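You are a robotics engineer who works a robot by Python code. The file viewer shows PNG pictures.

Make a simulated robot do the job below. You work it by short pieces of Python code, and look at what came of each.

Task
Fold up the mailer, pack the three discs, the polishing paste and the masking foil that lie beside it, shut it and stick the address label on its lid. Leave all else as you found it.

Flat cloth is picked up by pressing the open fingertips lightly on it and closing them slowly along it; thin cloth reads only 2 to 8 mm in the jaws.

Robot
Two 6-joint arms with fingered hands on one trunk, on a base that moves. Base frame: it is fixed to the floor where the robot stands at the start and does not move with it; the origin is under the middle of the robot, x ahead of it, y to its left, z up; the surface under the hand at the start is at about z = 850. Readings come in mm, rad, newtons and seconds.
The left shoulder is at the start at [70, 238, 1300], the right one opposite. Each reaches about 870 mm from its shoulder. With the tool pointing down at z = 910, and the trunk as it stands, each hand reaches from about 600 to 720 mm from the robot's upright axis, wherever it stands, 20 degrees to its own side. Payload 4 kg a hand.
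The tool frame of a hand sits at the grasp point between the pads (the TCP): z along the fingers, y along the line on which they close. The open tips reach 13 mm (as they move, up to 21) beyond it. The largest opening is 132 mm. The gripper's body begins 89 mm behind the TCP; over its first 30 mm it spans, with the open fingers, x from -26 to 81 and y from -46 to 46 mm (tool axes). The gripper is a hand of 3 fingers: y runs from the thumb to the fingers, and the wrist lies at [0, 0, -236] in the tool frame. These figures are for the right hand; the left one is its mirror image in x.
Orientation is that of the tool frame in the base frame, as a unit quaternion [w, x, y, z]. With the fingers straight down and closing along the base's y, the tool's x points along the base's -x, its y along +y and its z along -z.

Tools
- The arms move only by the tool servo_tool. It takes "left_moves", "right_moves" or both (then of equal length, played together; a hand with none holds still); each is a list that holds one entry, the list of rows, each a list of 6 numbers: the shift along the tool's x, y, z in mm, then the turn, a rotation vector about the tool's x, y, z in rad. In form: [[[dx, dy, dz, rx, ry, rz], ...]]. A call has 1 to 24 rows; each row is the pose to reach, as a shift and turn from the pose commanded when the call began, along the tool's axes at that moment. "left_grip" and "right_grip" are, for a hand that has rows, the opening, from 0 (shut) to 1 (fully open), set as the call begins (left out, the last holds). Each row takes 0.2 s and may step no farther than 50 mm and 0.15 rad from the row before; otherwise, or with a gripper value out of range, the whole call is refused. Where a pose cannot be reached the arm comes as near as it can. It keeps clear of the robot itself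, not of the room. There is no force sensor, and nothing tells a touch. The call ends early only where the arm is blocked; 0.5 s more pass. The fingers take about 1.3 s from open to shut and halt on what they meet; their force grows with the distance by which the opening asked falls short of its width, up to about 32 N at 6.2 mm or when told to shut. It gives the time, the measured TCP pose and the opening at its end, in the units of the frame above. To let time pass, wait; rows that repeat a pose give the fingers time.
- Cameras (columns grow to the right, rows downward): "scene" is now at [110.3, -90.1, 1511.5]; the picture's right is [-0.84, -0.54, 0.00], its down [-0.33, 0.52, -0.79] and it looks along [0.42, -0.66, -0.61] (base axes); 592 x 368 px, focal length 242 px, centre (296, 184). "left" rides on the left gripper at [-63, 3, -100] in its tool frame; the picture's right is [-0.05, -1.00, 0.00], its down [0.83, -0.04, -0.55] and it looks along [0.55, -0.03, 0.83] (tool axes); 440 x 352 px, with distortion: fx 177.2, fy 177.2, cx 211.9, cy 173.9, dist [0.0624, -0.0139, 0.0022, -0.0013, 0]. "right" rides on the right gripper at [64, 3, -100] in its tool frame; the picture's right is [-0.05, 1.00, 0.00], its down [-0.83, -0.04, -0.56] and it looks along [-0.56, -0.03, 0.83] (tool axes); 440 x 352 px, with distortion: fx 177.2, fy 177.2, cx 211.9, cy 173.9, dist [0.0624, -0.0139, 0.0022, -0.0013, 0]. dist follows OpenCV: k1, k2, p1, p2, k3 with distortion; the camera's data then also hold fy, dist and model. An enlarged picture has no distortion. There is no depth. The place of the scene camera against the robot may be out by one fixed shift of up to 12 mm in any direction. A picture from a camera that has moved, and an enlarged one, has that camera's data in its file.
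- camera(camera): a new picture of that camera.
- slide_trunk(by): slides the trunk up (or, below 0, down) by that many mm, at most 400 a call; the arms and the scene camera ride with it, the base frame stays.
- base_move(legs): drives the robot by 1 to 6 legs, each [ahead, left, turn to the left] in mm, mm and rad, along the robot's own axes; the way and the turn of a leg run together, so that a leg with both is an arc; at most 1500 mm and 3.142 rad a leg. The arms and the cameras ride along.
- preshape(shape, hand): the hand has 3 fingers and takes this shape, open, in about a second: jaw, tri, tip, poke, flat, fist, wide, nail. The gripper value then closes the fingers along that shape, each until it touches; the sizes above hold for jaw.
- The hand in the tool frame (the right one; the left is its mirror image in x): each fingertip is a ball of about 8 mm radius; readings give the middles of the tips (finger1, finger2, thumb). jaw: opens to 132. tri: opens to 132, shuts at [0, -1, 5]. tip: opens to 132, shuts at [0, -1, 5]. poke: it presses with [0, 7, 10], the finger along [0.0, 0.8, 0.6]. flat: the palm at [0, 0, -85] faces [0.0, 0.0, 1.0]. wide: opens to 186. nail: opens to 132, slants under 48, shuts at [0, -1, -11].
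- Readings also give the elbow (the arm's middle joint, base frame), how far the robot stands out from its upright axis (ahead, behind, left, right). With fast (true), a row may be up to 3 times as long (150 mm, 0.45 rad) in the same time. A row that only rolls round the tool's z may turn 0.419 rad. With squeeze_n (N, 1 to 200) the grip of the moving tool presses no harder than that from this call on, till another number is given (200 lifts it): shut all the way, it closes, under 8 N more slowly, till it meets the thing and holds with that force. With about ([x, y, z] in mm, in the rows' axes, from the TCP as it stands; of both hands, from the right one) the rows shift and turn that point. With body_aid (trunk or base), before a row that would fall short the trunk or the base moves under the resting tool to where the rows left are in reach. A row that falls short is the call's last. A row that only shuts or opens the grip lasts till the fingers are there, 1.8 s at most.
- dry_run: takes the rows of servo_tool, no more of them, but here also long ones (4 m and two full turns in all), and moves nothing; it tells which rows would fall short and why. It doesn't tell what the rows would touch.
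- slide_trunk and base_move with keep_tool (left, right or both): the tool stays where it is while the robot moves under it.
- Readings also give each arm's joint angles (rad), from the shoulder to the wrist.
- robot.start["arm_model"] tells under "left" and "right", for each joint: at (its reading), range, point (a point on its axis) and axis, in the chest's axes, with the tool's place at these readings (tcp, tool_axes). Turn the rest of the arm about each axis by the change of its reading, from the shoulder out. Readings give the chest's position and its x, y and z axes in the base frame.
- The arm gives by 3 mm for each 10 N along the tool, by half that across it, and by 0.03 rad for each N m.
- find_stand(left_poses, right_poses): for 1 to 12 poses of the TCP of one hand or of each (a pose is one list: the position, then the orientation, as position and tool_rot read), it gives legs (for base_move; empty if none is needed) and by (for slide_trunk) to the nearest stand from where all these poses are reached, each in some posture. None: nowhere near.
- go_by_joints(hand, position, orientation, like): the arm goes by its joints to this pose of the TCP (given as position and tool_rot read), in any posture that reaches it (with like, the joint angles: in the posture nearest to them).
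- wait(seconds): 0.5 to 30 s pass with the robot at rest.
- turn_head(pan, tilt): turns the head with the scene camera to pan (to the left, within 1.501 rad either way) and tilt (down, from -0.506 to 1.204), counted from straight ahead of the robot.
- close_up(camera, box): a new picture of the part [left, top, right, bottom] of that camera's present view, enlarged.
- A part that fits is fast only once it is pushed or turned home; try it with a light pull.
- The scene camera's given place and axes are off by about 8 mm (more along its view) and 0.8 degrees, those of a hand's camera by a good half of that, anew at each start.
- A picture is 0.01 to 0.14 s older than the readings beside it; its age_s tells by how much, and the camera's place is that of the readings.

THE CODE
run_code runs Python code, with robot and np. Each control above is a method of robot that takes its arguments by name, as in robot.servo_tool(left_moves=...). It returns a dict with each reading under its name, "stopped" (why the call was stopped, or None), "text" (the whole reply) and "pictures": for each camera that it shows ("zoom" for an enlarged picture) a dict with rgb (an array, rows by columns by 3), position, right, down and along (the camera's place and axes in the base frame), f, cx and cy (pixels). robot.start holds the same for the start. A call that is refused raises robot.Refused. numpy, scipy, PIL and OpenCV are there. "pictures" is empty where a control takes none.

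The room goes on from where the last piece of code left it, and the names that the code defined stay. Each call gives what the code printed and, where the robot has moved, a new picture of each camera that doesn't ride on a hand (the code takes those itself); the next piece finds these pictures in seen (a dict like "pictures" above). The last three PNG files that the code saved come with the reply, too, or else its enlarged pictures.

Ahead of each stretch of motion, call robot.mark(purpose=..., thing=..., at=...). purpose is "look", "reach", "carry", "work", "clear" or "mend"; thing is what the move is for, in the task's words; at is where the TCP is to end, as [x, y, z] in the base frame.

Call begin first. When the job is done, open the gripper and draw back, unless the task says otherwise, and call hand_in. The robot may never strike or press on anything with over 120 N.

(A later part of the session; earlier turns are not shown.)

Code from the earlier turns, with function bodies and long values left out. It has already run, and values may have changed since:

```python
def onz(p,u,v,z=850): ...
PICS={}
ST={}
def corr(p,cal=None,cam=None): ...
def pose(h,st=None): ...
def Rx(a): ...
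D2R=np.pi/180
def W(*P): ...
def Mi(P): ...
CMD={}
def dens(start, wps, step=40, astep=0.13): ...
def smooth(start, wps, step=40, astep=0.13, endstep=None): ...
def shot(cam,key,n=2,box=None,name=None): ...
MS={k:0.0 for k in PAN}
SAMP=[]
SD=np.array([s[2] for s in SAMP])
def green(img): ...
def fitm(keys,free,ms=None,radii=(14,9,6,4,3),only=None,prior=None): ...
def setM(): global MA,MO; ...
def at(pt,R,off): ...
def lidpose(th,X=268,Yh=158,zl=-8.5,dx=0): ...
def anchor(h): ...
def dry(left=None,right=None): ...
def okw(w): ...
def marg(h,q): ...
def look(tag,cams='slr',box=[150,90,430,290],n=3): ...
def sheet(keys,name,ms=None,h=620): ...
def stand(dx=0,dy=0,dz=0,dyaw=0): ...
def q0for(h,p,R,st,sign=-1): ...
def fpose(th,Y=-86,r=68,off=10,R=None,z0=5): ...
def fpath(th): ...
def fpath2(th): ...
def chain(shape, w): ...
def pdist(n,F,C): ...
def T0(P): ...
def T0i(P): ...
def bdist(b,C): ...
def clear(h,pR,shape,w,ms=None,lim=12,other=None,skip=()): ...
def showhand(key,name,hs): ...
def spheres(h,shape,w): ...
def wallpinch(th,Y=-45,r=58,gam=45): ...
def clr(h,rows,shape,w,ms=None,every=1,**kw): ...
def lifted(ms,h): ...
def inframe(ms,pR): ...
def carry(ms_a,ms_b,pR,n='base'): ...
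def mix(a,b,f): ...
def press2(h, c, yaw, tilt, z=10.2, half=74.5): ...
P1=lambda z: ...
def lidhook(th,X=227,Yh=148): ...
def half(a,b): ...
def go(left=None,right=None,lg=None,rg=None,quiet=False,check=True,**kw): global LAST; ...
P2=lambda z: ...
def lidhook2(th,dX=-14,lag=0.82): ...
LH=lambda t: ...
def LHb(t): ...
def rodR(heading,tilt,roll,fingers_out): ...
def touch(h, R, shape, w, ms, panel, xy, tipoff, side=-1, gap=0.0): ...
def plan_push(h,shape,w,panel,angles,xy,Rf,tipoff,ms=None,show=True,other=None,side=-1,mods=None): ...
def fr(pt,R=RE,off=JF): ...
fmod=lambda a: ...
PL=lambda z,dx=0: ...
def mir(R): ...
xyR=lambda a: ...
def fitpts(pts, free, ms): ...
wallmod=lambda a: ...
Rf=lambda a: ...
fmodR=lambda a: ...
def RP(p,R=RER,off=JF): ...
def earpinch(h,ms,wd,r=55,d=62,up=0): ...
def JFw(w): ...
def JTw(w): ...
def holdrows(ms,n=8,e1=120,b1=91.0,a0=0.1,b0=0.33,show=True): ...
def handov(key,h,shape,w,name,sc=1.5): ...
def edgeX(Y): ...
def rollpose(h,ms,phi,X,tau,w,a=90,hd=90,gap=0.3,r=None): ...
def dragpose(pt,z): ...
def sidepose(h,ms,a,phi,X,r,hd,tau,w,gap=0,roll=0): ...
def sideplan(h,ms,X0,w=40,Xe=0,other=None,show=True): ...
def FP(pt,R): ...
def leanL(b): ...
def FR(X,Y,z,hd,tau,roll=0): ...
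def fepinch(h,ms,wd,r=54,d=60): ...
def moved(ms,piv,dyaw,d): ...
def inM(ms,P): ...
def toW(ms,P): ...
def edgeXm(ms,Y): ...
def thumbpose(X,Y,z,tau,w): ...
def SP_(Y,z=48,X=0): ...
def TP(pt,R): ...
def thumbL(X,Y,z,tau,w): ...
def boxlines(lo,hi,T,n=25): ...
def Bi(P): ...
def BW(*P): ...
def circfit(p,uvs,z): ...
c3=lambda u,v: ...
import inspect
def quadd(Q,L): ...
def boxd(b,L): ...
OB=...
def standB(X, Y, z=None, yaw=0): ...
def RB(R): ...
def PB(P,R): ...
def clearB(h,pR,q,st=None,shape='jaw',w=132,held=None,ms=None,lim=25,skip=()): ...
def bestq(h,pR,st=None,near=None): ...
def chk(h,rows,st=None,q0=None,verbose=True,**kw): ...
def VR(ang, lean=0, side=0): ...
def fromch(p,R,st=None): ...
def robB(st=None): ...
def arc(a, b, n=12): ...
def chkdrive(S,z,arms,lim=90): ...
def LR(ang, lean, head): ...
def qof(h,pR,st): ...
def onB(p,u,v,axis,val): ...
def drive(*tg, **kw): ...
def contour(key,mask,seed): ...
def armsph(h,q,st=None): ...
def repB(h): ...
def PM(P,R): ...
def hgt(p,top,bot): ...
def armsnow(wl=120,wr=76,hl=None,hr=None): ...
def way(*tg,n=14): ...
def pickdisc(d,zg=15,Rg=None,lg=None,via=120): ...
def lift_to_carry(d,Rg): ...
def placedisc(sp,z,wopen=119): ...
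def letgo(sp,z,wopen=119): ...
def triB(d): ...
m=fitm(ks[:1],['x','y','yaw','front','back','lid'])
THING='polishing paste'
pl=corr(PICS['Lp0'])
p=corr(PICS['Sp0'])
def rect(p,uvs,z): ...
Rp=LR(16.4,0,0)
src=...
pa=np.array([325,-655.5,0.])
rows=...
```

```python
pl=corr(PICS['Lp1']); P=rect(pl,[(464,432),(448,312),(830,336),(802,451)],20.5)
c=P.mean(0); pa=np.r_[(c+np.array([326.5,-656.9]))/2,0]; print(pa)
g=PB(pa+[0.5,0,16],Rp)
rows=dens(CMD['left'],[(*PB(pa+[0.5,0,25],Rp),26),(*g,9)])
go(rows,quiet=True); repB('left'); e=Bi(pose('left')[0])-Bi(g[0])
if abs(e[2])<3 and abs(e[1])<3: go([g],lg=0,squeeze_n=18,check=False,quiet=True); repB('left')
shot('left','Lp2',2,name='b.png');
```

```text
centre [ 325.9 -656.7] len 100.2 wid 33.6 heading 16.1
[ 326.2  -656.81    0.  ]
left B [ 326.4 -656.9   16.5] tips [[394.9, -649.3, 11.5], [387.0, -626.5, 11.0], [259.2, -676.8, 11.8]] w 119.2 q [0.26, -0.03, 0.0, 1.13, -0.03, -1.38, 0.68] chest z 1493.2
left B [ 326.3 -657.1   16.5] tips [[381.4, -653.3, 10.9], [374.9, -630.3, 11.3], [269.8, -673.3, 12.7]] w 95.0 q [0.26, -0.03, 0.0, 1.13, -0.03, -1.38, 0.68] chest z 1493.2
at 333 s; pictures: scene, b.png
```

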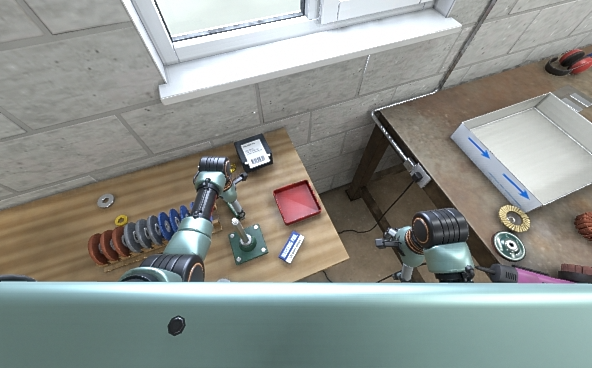

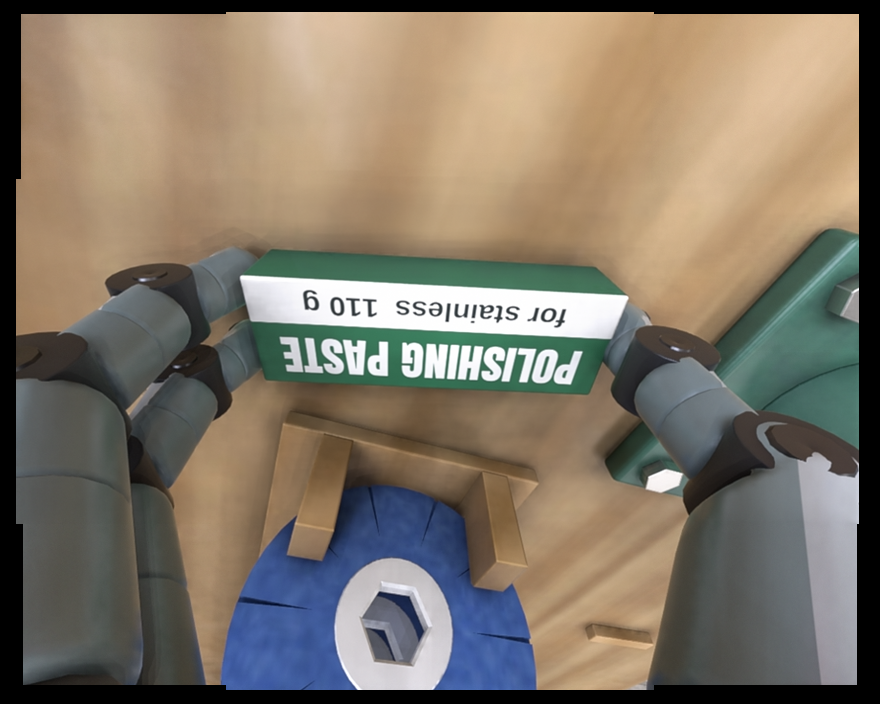

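```python
HP=(np.array([[x,y,6] for x in (-7,7) for y in (-40,-20,0,20,40)],float),10)
CARL=((472,232,-475),LR(0,3,0)); CARR=((478,-232,-520),LR(-51,0,0))
rl=dens(CMD['left'],[(*PB(pa+[0.5,0,26],Rp),10)]); rl+=smooth(rl[-1],[PB(pa+[0,0,80],LR(10,0,0)),fromch(*CARL)],step=30)
rr=smooth(CMD['right'],[fromch(*CARR)],step=32)
chk('left',rl,lim=45,w=100,held=HP); chk('right',rr,lim=45,w=120)
robot.mark(purpose='carry',thing='polishing paste',at=W(0,-40,18).tolist())
go(rl,rr,rg=120/132,squeeze_n=18,quiet=True); repB('left'); repB('right')
assert ST['left_width']>90
tg=[(-374,-564,0)]
chkdrive(way(*tg,n=24),1493,armsnow(wl=100,wr=120,hl=HP),lim=80)
```

```text
left rows 8 err 0.0 min margin 0.10 at 4 [ 0.2  -0.04  0.    1.53 -0.05 -1.71  0.34] max step 0.12 end [ 0.17 -0.02  0.    1.72 -0.03 -1.84 -0.  ]
    [(10.0, 'held', 'table', 0), (24.3, 'f2m', 'rack', 0), (39.0, 'thtip', 'spl', 0), (39.9, 'blk', 'wheels', 0)]
right rows 7 err 0.0 min margin 0.13 at 6 [ 0.21 -0.01  0.    1.53 -0.01 -1.74  0.89] max step 0.13 end [ 0.21 -0.01  0.    1.53 -0.01 -1.74  0.89]
    []
left B [ 317.1 -643.8  166.2] tips [[363.1, -674.8, 163.5], [372.2, -652.7, 163.9], [264.8, -623.0, 158.6]] w 92.8 q [0.16, -0.02, 0.0, 1.74, -0.02, -1.84, -0.0] chest z 1494.2
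right B [  150.  -1076.5   124. ] tips [[181.6, -1137.9, 118.4], [158.9, -1145.1, 118.5], [129.4, -1011.1, 120.8]] w 119.6 q [0.19, -0.01, 0.0, 1.56, -0.01, -1.76, 0.89] chest z 1494.2
left [(29.7, 'held', 'wheels', 3), (72.9, 'cam', 'spindle', 6)]
right [(62.4, 'cam', 'spindle', 23), (75.9, 'f1tip', 'tray', 14)]
at 335 s; pictures: scene
```

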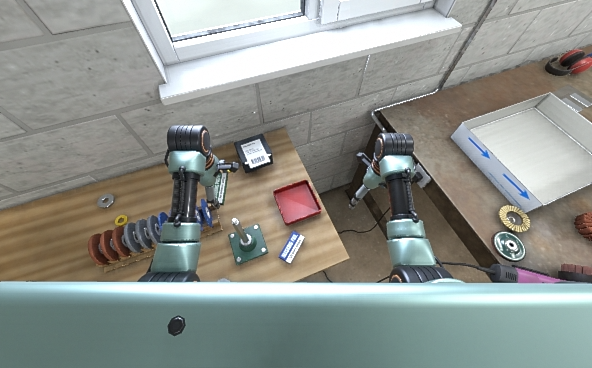

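```python
fo=np.array([106,-797,0.]); THING='masking foil'
robot.mark(purpose='reach',thing=THING,at=BW(fo+[0,0,12]).tolist())
drive((-376,-564,0)); repB('left'); repB('right')
shot('right','Rf0_',3,name='b.png');
```

```text
legs [[-190.7753, 86.2413, 0.3815]] t 337.2 stand [-377.1 -563.8    0. ] chest z 1493.2 []
left B [  93.8 -331.3  166.2] tips [[148.1, -343.0, 163.5], [148.2, -319.1, 163.8], [37.6, -331.6, 158.7]] w 92.7 q [0.16, -0.02, 0.0, 1.74, -0.02, -1.84, -0.0] chest z 1493.2
right B [  96.  -796.4  125.4] tips [[148.4, -841.6, 120.0], [130.1, -856.7, 120.1], [52.4, -743.6, 121.9]] w 119.6 q [0.19, -0.01, 0.0, 1.57, -0.02, -1.76, 0.89] chest z 1493.2
at 338 s; pictures: scene, b.png
```

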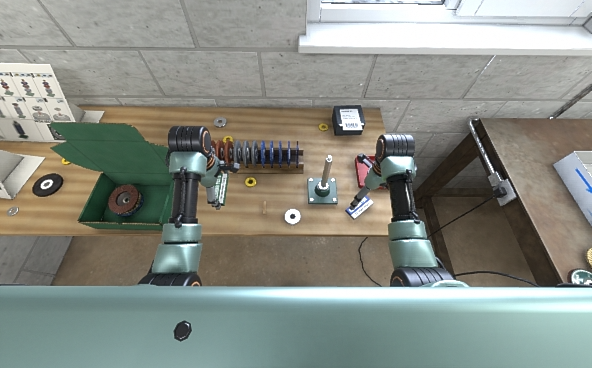

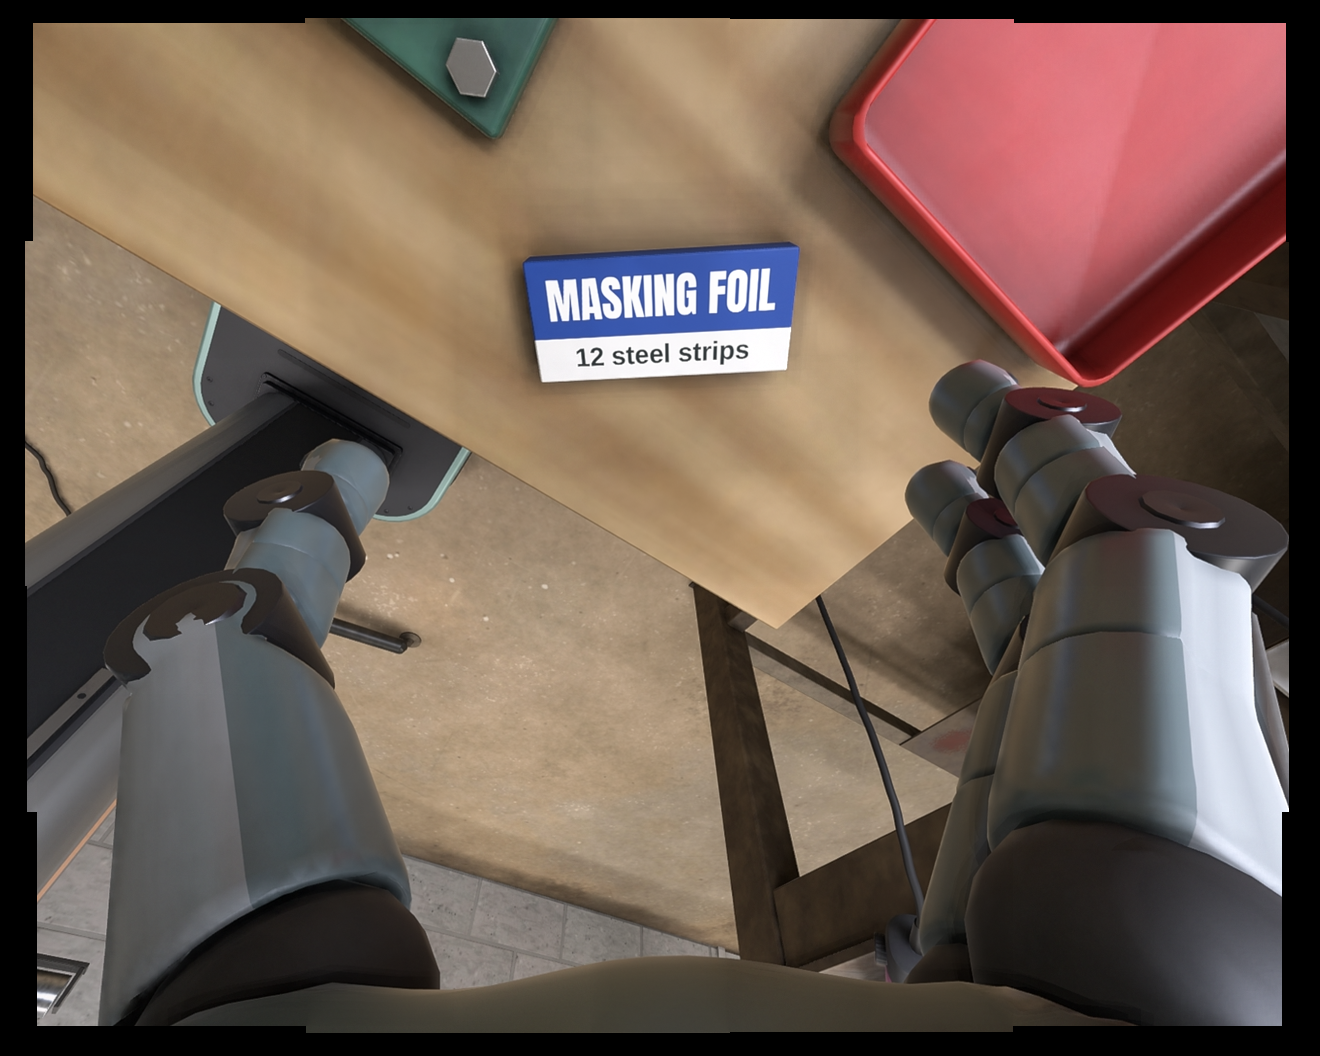

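```python
pr=corr(PICS['Rf0_']); P=rect(pr,[(799,248),(787,370),(541,382),(523,264)],11)
c=P.mean(0); a=(P[0]+P[1]-P[2]-P[3]); hd=np.arctan2(a[1],a[0])/D2R
fo=np.r_[0.6*c+0.4*np.array([105,-796]),0]; Rf=LR((hd-50.8)/2,0,0); print(fo)
g=PB(fo+[0,0,12.6],Rf)
rows=smooth(CMD['right'],[PB(fo+[0,0,45],Rf)],step=36)+dens(PB(fo+[0,0,45],Rf),[(*PB(fo+[0,0,20],Rf),26),(*g,8)])
chk('right',rows,lim=45,w=120)
go(right=rows,quiet=True); repB('right')
shot('right','Rf1_',2,name='b.png');
```

```text
centre [ 106.  -794.5] len 100.8 wid 44.6 heading -50.9
[ 105.59 -795.1     0.  ]
right rows 5 err 0.0 min margin 0.13 at 2 [ 0.24 -0.01  0.    1.24 -0.01 -1.48  0.89] max step 0.12 end [ 0.27 -0.01  0.    1.1  -0.01 -1.36  0.89]
    [(-0.1, 'f1tip', 'table', 4), (18.6, 'f1tip', 'tray', 3)]
right B [ 107.2 -796.3   14.5] tips [[159.6, -841.4, 9.4], [141.3, -856.5, 9.4], [63.6, -743.4, 10.8]] w 119.7 q [0.26, -0.01, 0.0, 1.12, -0.01, -1.37, 0.89] chest z 1493.2
at 339 s; pictures: scene, b.png
```

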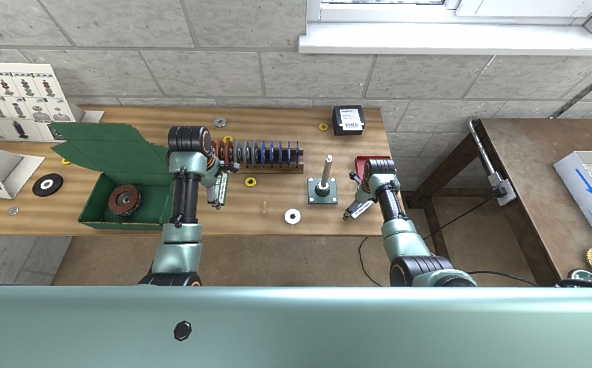

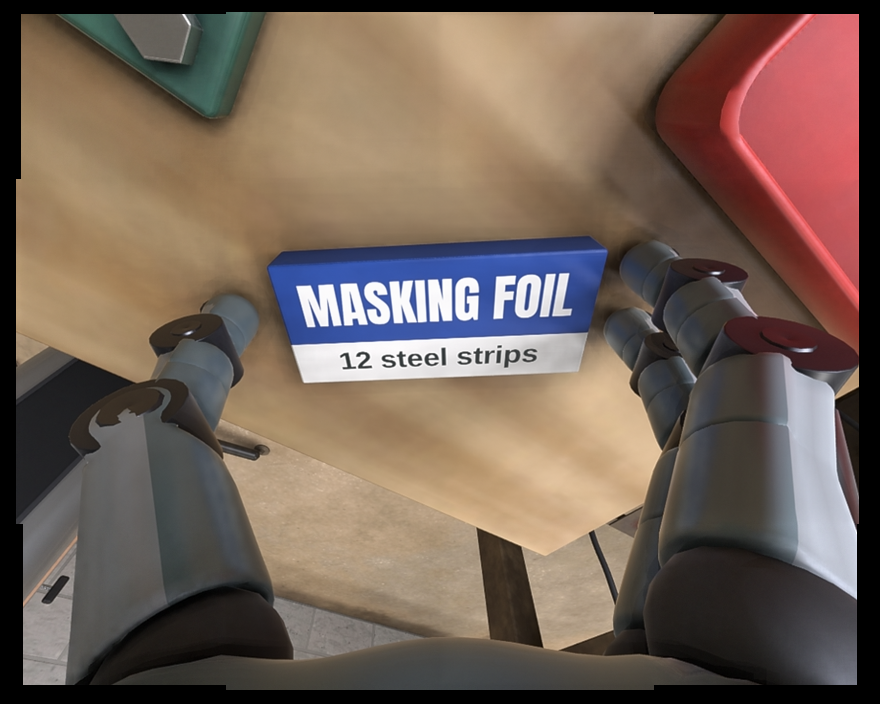

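```python
g=PB(fo+[0,0,10.4],Rf)
go(right=[g,g,g,g,g],rg=0,squeeze_n=12,check=False,quiet=True); repB('right')
shot('right','Rf2_',2,name='b.png');
```

```text
right B [ 108.3 -798.2   12.2] tips [[152.3, -833.2, 8.7], [133.5, -848.3, 8.0], [66.1, -746.1, 6.7]] w 101.0 q [0.26, -0.01, 0.0, 1.12, -0.02, -1.37, 0.89] chest z 1493.2
at 341 s; pictures: scene, b.png
```

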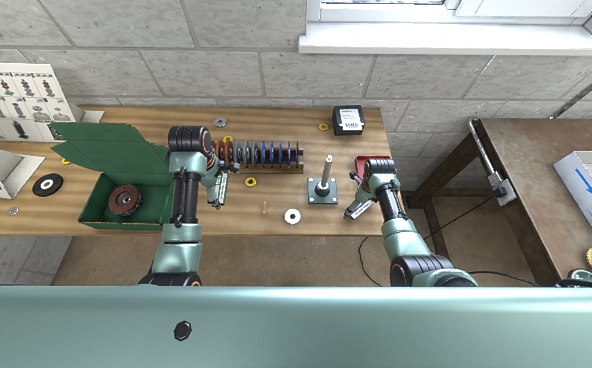

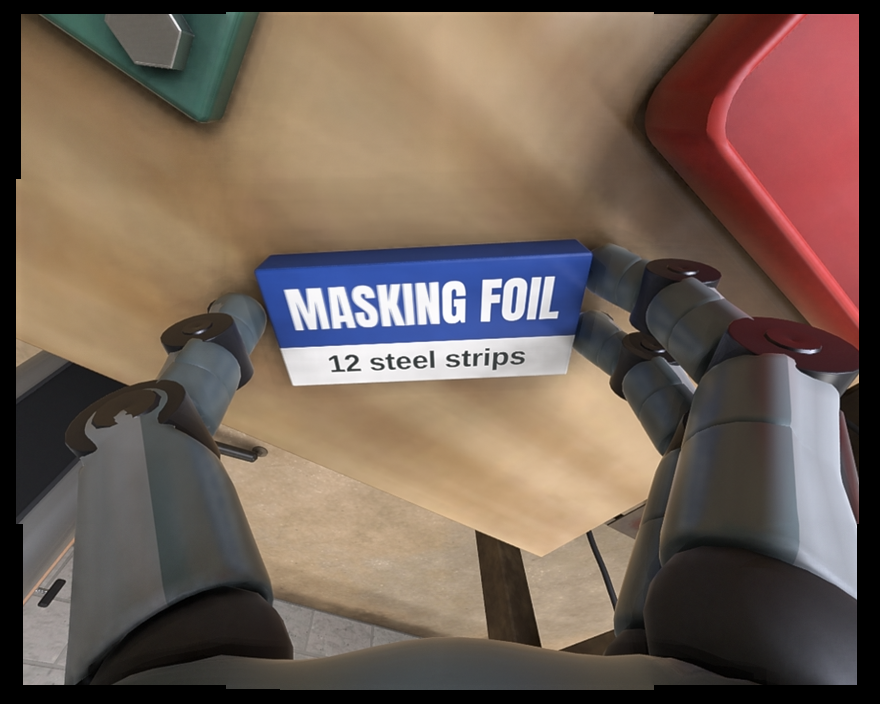

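```python
robot.mark(purpose='carry',thing='masking foil',at=W(0,-87,15).tolist())
rows=[PB(fo+[0,0,z],Rf) for z in (12,13,14,17,25,40)]
go(right=rows,rg=0,squeeze_n=18,check=False,quiet=True); repB('right')
shot('right','Rf3_',2,name='b.png');
```

```text
right B [ 107.  -794.6   38.7] tips [[146.7, -824.4, 33.6], [128.6, -840.4, 33.4], [68.5, -746.1, 34.4]] w 87.4 q [0.23, -0.02, 0.0, 1.24, -0.02, -1.47, 0.89] chest z 1493.2
at 342 s; pictures: scene, b.png
```

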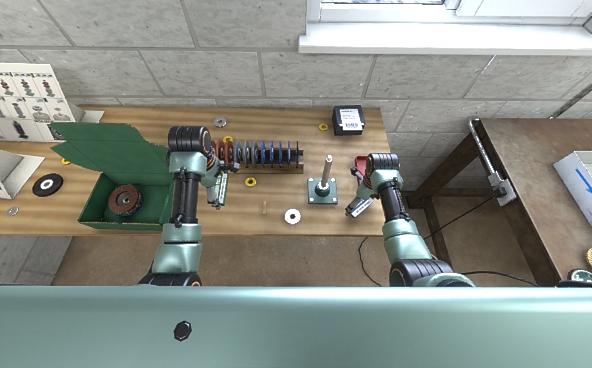

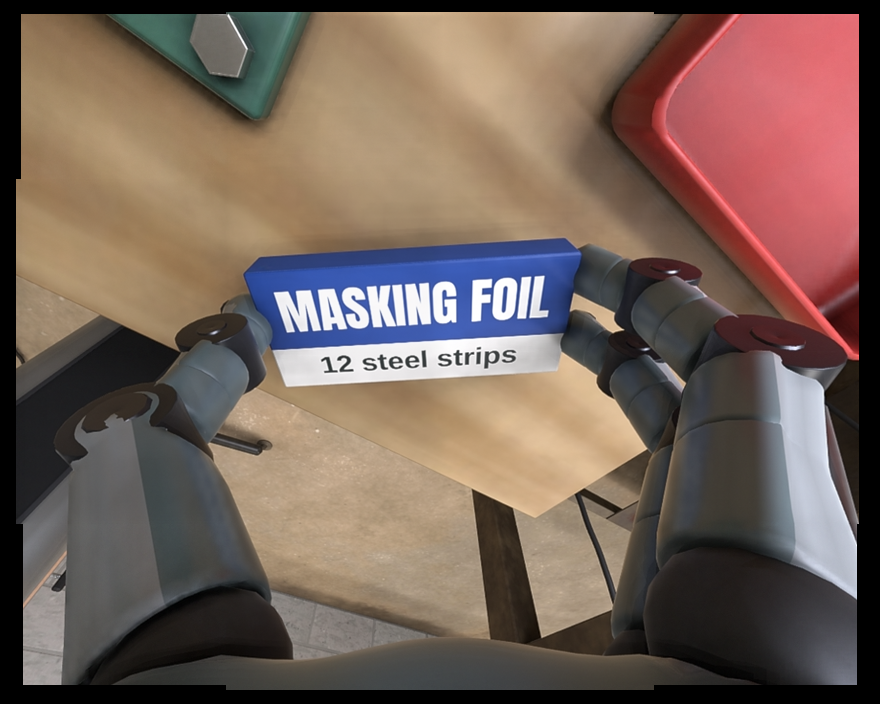

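```python
rows=[PB(fo+[0,0,z],Rf) for z in (44,50,58)]
go(right=rows,rg=0,squeeze_n=7,check=False,quiet=True); repB('right')
shot('right','Rf4_',2,name='b.png');
```

```text
right B [ 107.7 -795.8   56.7] tips [[147.4, -825.6, 51.6], [129.3, -841.5, 51.4], [68.4, -747.4, 52.6]] w 88.0 q [0.22, -0.02, 0.0, 1.3, -0.02, -1.52, 0.89] chest z 1493.4
at 343 s; pictures: scene, b.png
```

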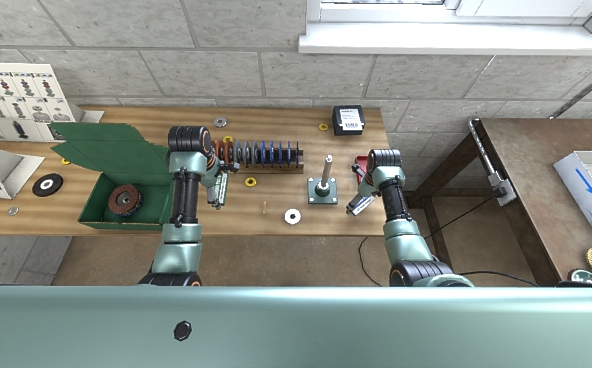

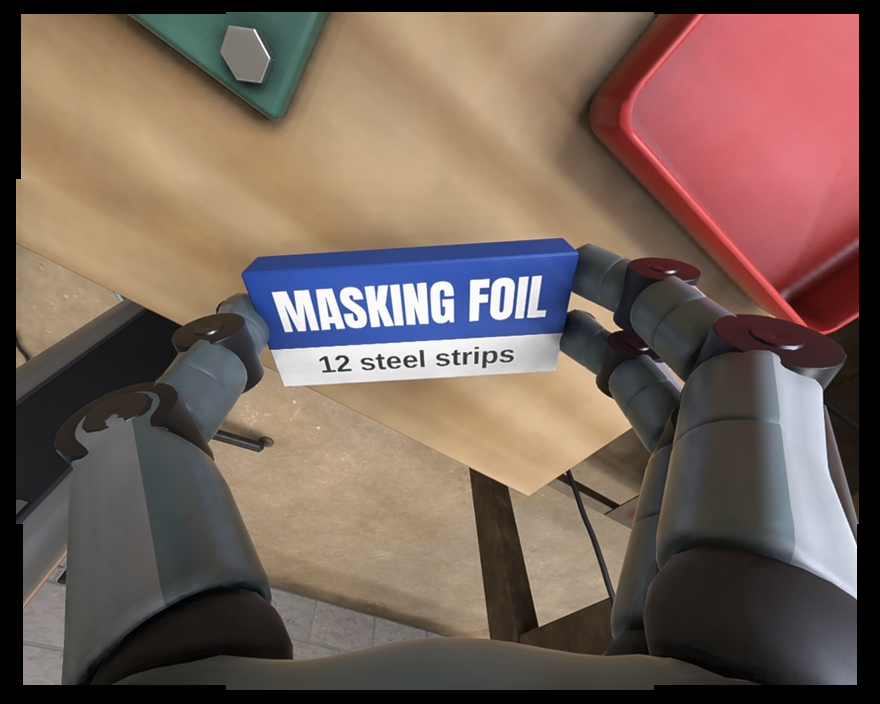

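```python
HF=(np.array([[x,y,7] for x in (-16,0,16) for y in (-44,-20,0,20,44)],float),6)
CARR=((405,-232,-490),LR(0,2,0))
rows=smooth(CMD['right'],[PB(fo+[-20,0,105],LR(-32,0,0)),fromch(*CARR)],step=30)
chk('right',rows,lim=60,w=95,held=HF)
go(right=rows,quiet=True); repB('right')
assert ST['right_width']>80
tg=[(-378,-268,0)]
chkdrive(way(*tg,n=24),1493,armsnow(wl=100,wr=95,hl=HP,hr=HF),lim=80)
robot.mark(purpose='carry',thing='polishing paste',at=W(0,-40,18).tolist())
drive(*tg); repB('left'); repB('right')
ks=look('h4','sl',box=[90,70,320,240])
m=fitm(ks[:1],['x','y','yaw','front','back','lid'])
sheet(ks,'a.png',m,h=700)
```

```text
right rows 7 err 0.0 min margin 0.12 at 4 [ 0.06 -0.02  0.    1.75 -0.02 -1.79  0.25] max step 0.13 end [-0.03 -0.02  0.    1.91 -0.02 -1.84 -0.01]
    [(45.4, 'f1tip', 'tray', 0), (52.6, 'cam', 'spindle', 1)]
right B [  28.2 -797.   152.3] tips [[76.5, -785.2, 148.6], [77.5, -809.3, 148.4], [-33.9, -796.9, 146.4]] w 87.9 q [-0.04, -0.01, 0.0, 1.92, -0.01, -1.84, -0.0] chest z 1493.4
left [(34.6, 'f2tip', 'duR', 10), (39.0, 'f2tip', 'lid', 15), (59.4, 'f2p', 'tuck', 16), (65.2, 'held', 'riR', 15), (65.7, 'held', 'ouR', 15), (65.9, 'held', 'inR', 17)]
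right [(63.0, 'f1tip', 'spindle', 9)]
legs [[-1.5418, 297.1354, -0.0003]] t 348.1 stand [-379.4 -264.5    0.2] chest z 1492.9 []
left B [ 90.6 -31.3 164.9] tips [[144.9, -42.8, 162.2], [145.0, -18.9, 162.5], [32.7, -32.1, 157.9]] w 92.7 q [0.16, -0.02, 0.0, 1.74, -0.02, -1.84, -0.0] chest z 1492.9
right B [  26.3 -496.9  152.4] tips [[74.6, -484.9, 148.6], [75.5, -509.0, 148.4], [-35.9, -496.9, 146.6]] w 87.9 q [-0.04, -0.01, 0.0, 1.92, -0.01, -1.84, -0.0] chest z 1492.9
Traceback (most recent call last):
  File "code229", line 12, in <module>
    m=fitm(ks[:1],['x','y','yaw','front','back','lid'])
  File "code24", line 61, in fitm
    P,D,F=spts(ms); tg=[]
          ~~~~^^^^
  File "code24", line 45, in spts
    for n,ii in SI.items(): R,t=F[n]; P[ii]=SP[ii]@R.T+t; D[ii]=SD[ii]@R.T
                                            ~~^^^^
TypeError: only integer scalar arrays can be converted to a scalar index
at 349 s; pictures: scene, 2831_zoom.png, 2832_zoom.png, 2833_zoom.png
```

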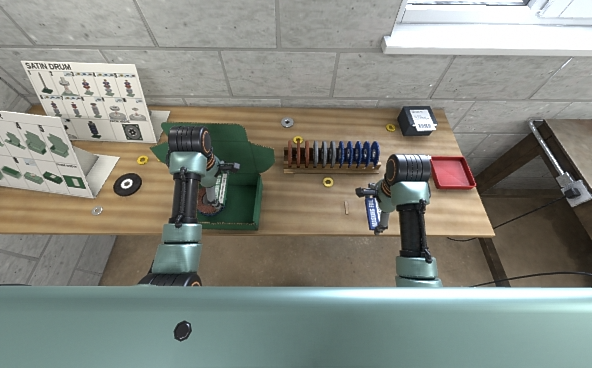

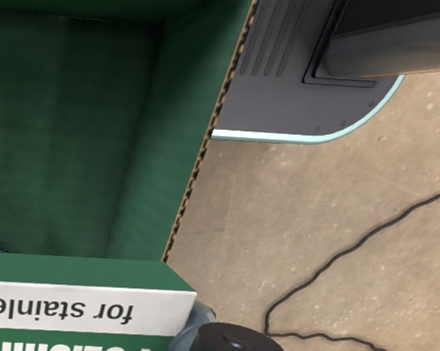

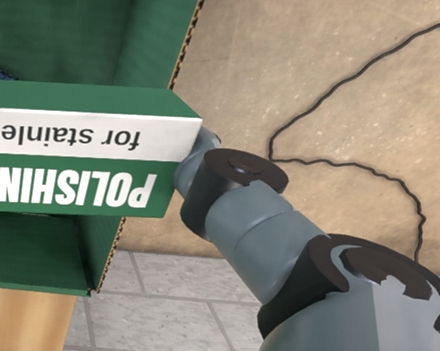

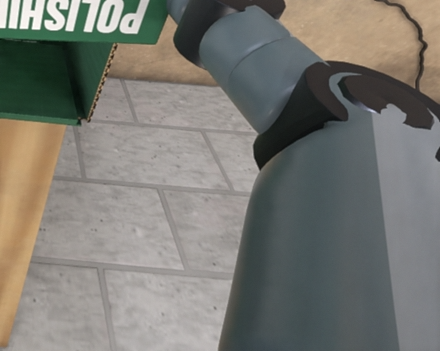

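```python
SP=np.array([s_[1] for s_ in SAMP]); print(SP.shape,SD.shape)
m=fitm(ks[:1],['x','y','yaw','front','back','lid']); m2=fitm(ks[1:],['x','y','yaw'],ms=m)
sheet(ks,'a.png',m,h=700)
pl=corr(PICS['Lq2']); im=pl['rgb'].astype(int); c2=contour('Lq2',(im[...,0]-im[...,1]>15)&(np.hypot(*(np.mgrid[:im.shape[0],:im.shape[1]]-np.array([235,423])[:,None,None]))<110),(350,235)); x,e=circfit(pl,c2[::6],50); print('red in box',Mi(BW(x[0],x[1],0)),x[2],e)
```

```text
(1717, 3) (1717, 3)
fit {'x': 378.7, 'y': 125.4, 'yaw': 11.2, 'front': 88.0, 'back': 85.3, 'lid': 3.1} med 0.51
fit {'x': 383.0, 'y': 123.5, 'yaw': 11.0} med 0.40
red in box [11.77 39.28  0.  ] 52.8 2.6
at 349 s; pictures: a.png
```

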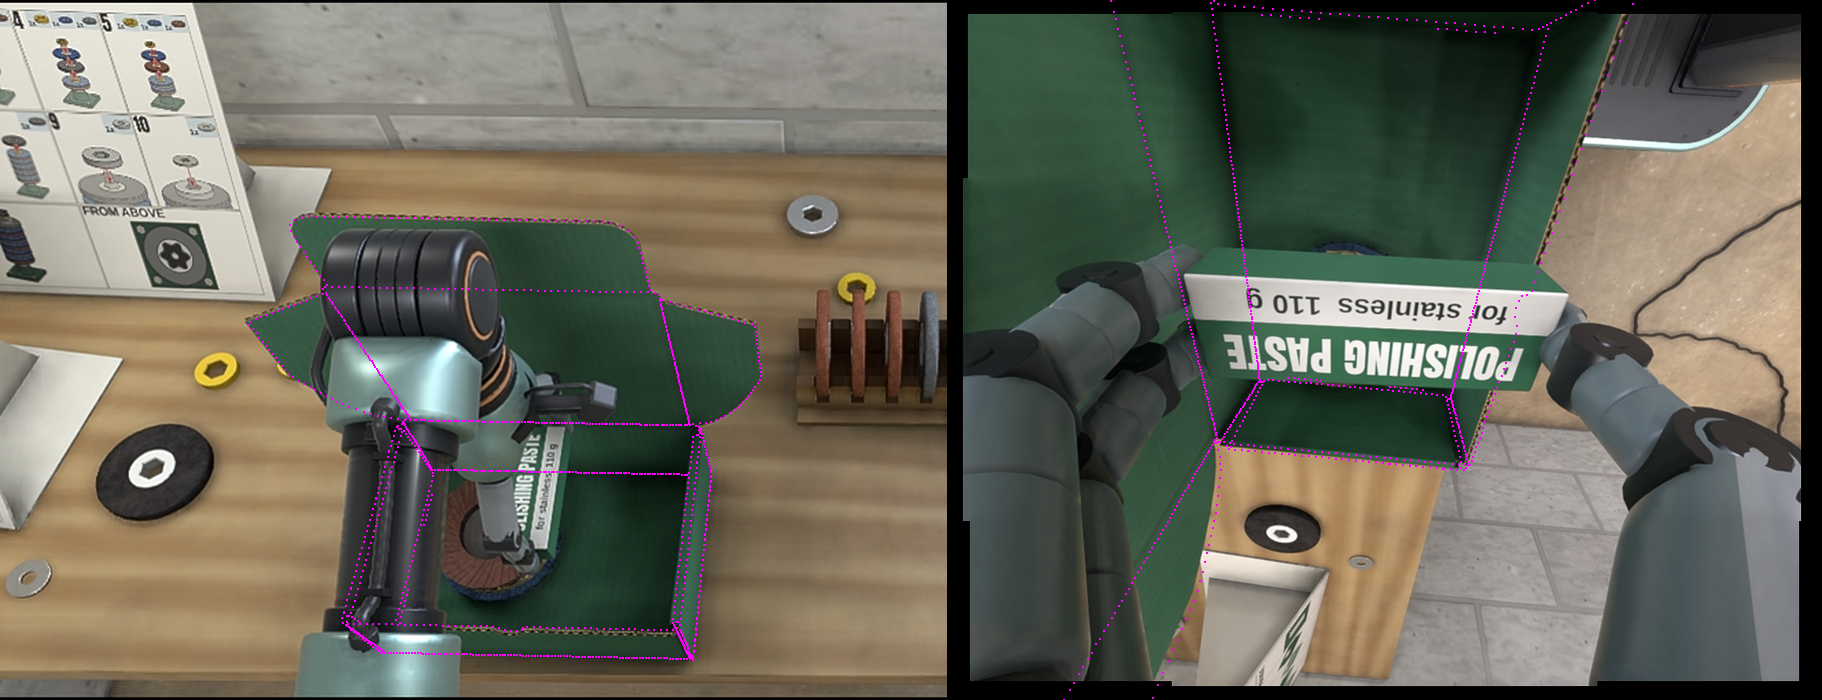

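```python
MS.update(m); MS.update(x=380.3,y=124.7,yaw=11.1); setM(); THING='polishing paste'
pp=np.array([3,-39,0.]); VX=LR(0,0,0)
rows=smooth(CMD['left'],[PM(pp+[-2,0,115],VX),PM(pp+[0,0,48],VX)],step=38)+dens(PM(pp+[0,0,48],VX),[(*PM(pp+[0,0,27],VX),23),(*PM(pp+[0,0,18.5],VX),9)])
chk('left',rows,lim=35,w=100,held=HP)
robot.mark(purpose='carry',thing=THING,at=rows[-1][0].tolist())
go(rows); shot('left','Lq',2,name='b.png')
e=Mi(pose('left')[0])-Mi(rows[-1][0])
if abs(e[2])<3.5:
    up_=fromch((440,232,-470),LR(0,3,0)); robot.mark(purpose='clear',thing=THING,at=up_[0].tolist())
    go([CMD['left']],lg=113/132,check=False,quiet=True)
    rows=smooth(CMD['left'],[PM(pp+[0,0,55],VX),PM(pp+[-3,0,112],VX),up_],step=38)
    chk('left',rows,lim=30,w=113); go(rows,quiet=True); repB('left'); shot('left','Lq3',2,name='c.png')
repB('right')
```

```text
left rows 6 err 0.0 min margin 0.10 at 1 [ 0.23 -0.04  0.    1.45 -0.04 -1.68 -0.01] max step 0.16 end [ 0.28 -0.03  0.    1.1  -0.03 -1.38 -0.  ]
    [(0.4, 'held', 'base', 5), (2.5, 'held', 'table', 5), (20.5, 'f2tip', 'back', 5), (26.0, 'thtip', 'front', 5), (26.8, 'f1d', 'lid', 2), (32.2, 'cam', 'riR', 5), (32.4, 'cam', 'inR', 5)]
left t 350.2 M pos [  3.1 -38.8  19.3] err [0.1 0.2 0.8] rot err [0.001, -0.002, -0.002] w 92.6 tips [[57.1, -50.6, 13.8], [57.3, -26.7, 14.2], [-54.4, -38.9, 15.1]]
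left rows 5 err 0.0 min margin 0.10 at 2 [ 0.22 -0.04  0.    1.51 -0.04 -1.72 -0.01] max step 0.17 end [ 0.08 -0.03  0.    1.85 -0.03 -1.88 -0.01]
    [(16.9, 'f1tip', 'back', 0), (20.7, 'f1tip', 'lid', 1), (20.7, 'thtip', 'front', 0)]
left B [ 60.6 -33.1 171.9] tips [[123.7, -45.1, 169.7], [125.3, -21.1, 169.5], [-5.2, -32.9, 163.9]] w 112.5 q [0.08, -0.03, 0.0, 1.86, -0.03, -1.88, -0.01] chest z 1493.6
right B [  26.  -498.3  150.7] tips [[74.3, -486.3, 146.9], [75.3, -510.4, 146.7], [-36.2, -498.3, 144.9]] w 87.9 q [-0.04, -0.01, 0.0, 1.91, -0.01, -1.84, -0.0] chest z 1493.6
at 353 s; pictures: scene, b.png, c.png
```

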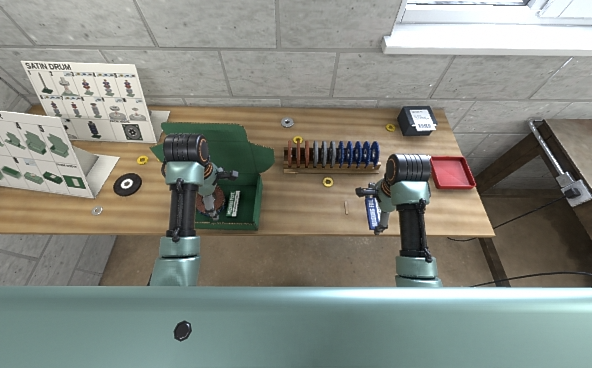

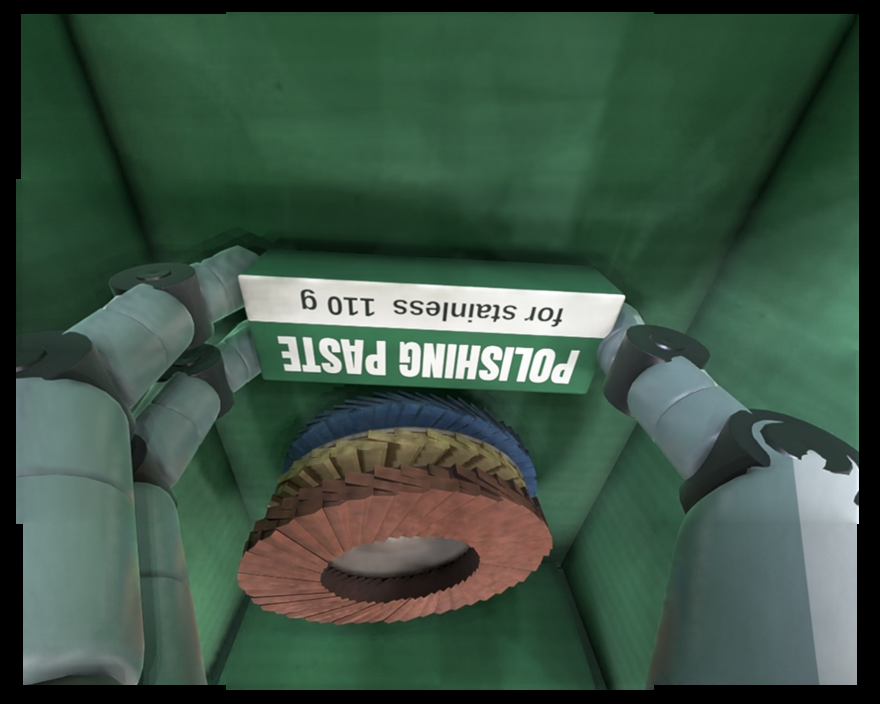

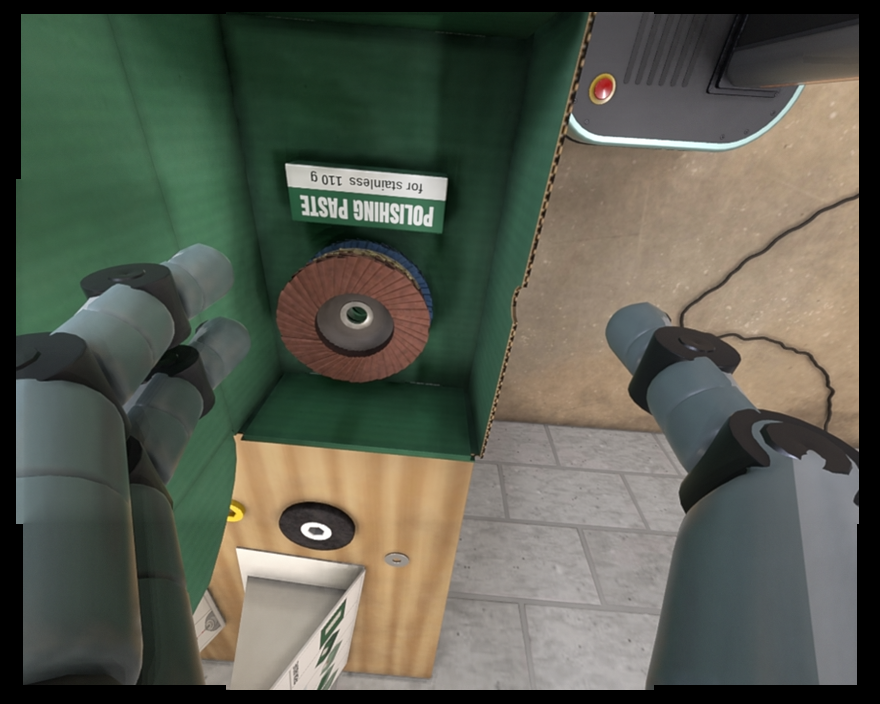

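```python
THING='masking foil'
tg=[(-380,128,0)]
chkdrive(way(*tg,n=24),1493,armsnow(wl=113,wr=95,hr=HF),lim=90)
robot.mark(purpose='carry',thing=THING,at=W(3,-84,15).tolist())
drive(*tg); repB('right')
ks=look('h5','sr',box=[220,70,450,240])
m=fitm(ks[:1],['x','y','yaw','front','back','lid','duL','duR','tuck']); m2=fitm(ks[1:],['x','y','yaw'],ms=m)
sheet(ks,'a.png',m,h=700)
```

```text
left [(63.3, 'f2tip', 'duL', 12), (67.9, 'f1tip', 'lid', 0), (76.2, 'thtip', 'ouL', 10), (76.3, 'thtip', 'front', 0), (77.0, 'thtip', 'riL', 10), (77.8, 'thtip', 'inL', 9)]
right [(55.6, 'held', 'riR', 21), (56.0, 'held', 'inR', 21), (56.0, 'held', 'ouR', 22), (56.6, 'held', 'front', 21), (59.5, 'held', 'feR', 21), (77.1, 'f1tip', 'reR', 21)]
legs [[-0.881, 393.9199, -0.0034]] t 355.6 stand [-380.   124.6    0.1] chest z 1492.9 []
right B [  24.2 -109.1  151.8] tips [[72.5, -97.3, 148.0], [73.4, -121.4, 147.8], [-38.0, -109.0, 146.0]] w 87.9 q [-0.04, -0.01, 0.0, 1.92, -0.01, -1.84, -0.0] chest z 1492.9
fit {'x': 378.2, 'y': 123.5, 'yaw': 10.7, 'front': 88.4, 'back': 85.0, 'lid': 3.4, 'duL': 9.2, 'duR': 0.1, 'tuck': 3.1} med 0.51
fit {'x': 370.5, 'y': 119.6, 'yaw': 13.9} med 0.96
at 356 s; pictures: scene, a.png
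```

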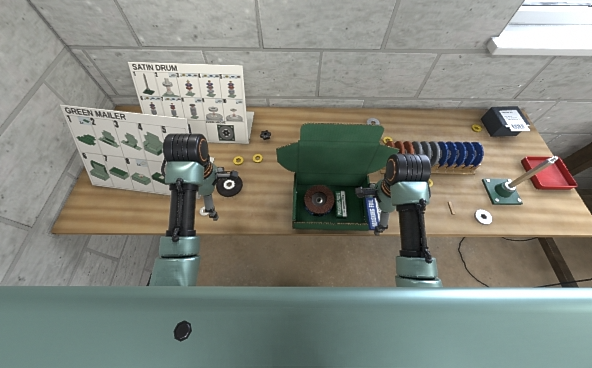

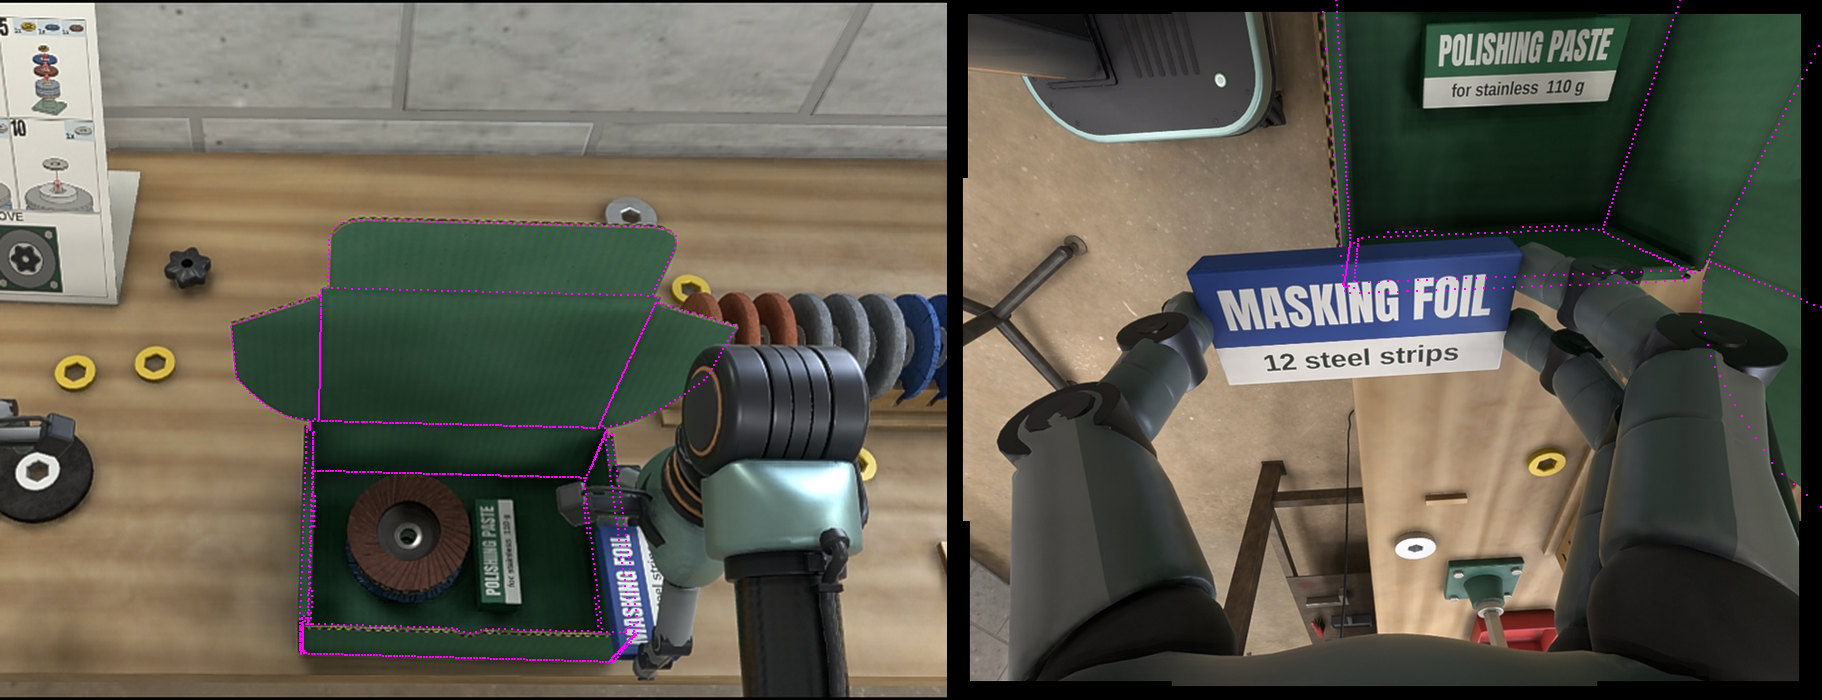

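```python
MS.update(m); MS.update(x=378.5,y=124.0,yaw=10.8); setM()
pr=corr(PICS['Rh5']); print('paste in box',[Mi(onz(pr,(u-947)*704/700,v*704/700,872.5)).round(1)[:2] for u,v in ((1427,25),(1630,18),(1610,101),(1423,107))])
fp=np.array([6,-85,0.])
rows=smooth(CMD['right'],[PM(fp+[-12,-3,128],VX),PM(fp+[0,0,90],VX),PM(fp+[0,0,46],VX)],step=36)+dens(PM(fp+[0,0,46],VX),[(*PM(fp+[0,0,25],VX),23),(*PM(fp+[0,0,16.5],VX),9)])
chk('right',rows,lim=35,w=100,held=(HF[0]+[0,-8,0],6))
go(right=rows); shot('right','Rq',2,name='b.png');
```

```text
paste in box [array([-46.5, -19.6]), array([ 52.9, -19.8]), array([ 54.8, -53.2]), array([-46.7, -52.7])]
right rows 7 err 0.0 min margin 0.08 at 2 [ 0.22 -0.06  0.    1.47 -0.06 -1.69  0.03] max step 0.16 end [ 0.28 -0.05  0.    1.09 -0.05 -1.37  0.05]
    [(1.4, 'held', 'base', 6), (3.5, 'held', 'table', 6), (17.4, 'f1tip', 'back', 6), (18.2, 'f2p', 'inR', 5), (18.6, 'f2p', 'riR', 6), (22.7, 'f2p', 'reR', 5), (23.3, 'held', 'feR', 3), (23.8, 'f2d', 'lid', 3), (25.2, 'f2p', 'ouR', 5), (28.9, 'thtip', 'front', 6), (32.8, 'f2d', 'duR', 3)]
right t 357.9 M pos [  6.5 -84.9  17. ] err [0.5 0.1 0.5] rot err [0.002, -0.006, 0.003] w 87.8 tips [[54.7, -73.0, 12.1], [55.7, -97.1, 11.9], [-57.9, -85.0, 12.7]]
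at 358 s; pictures: scene, b.png
```

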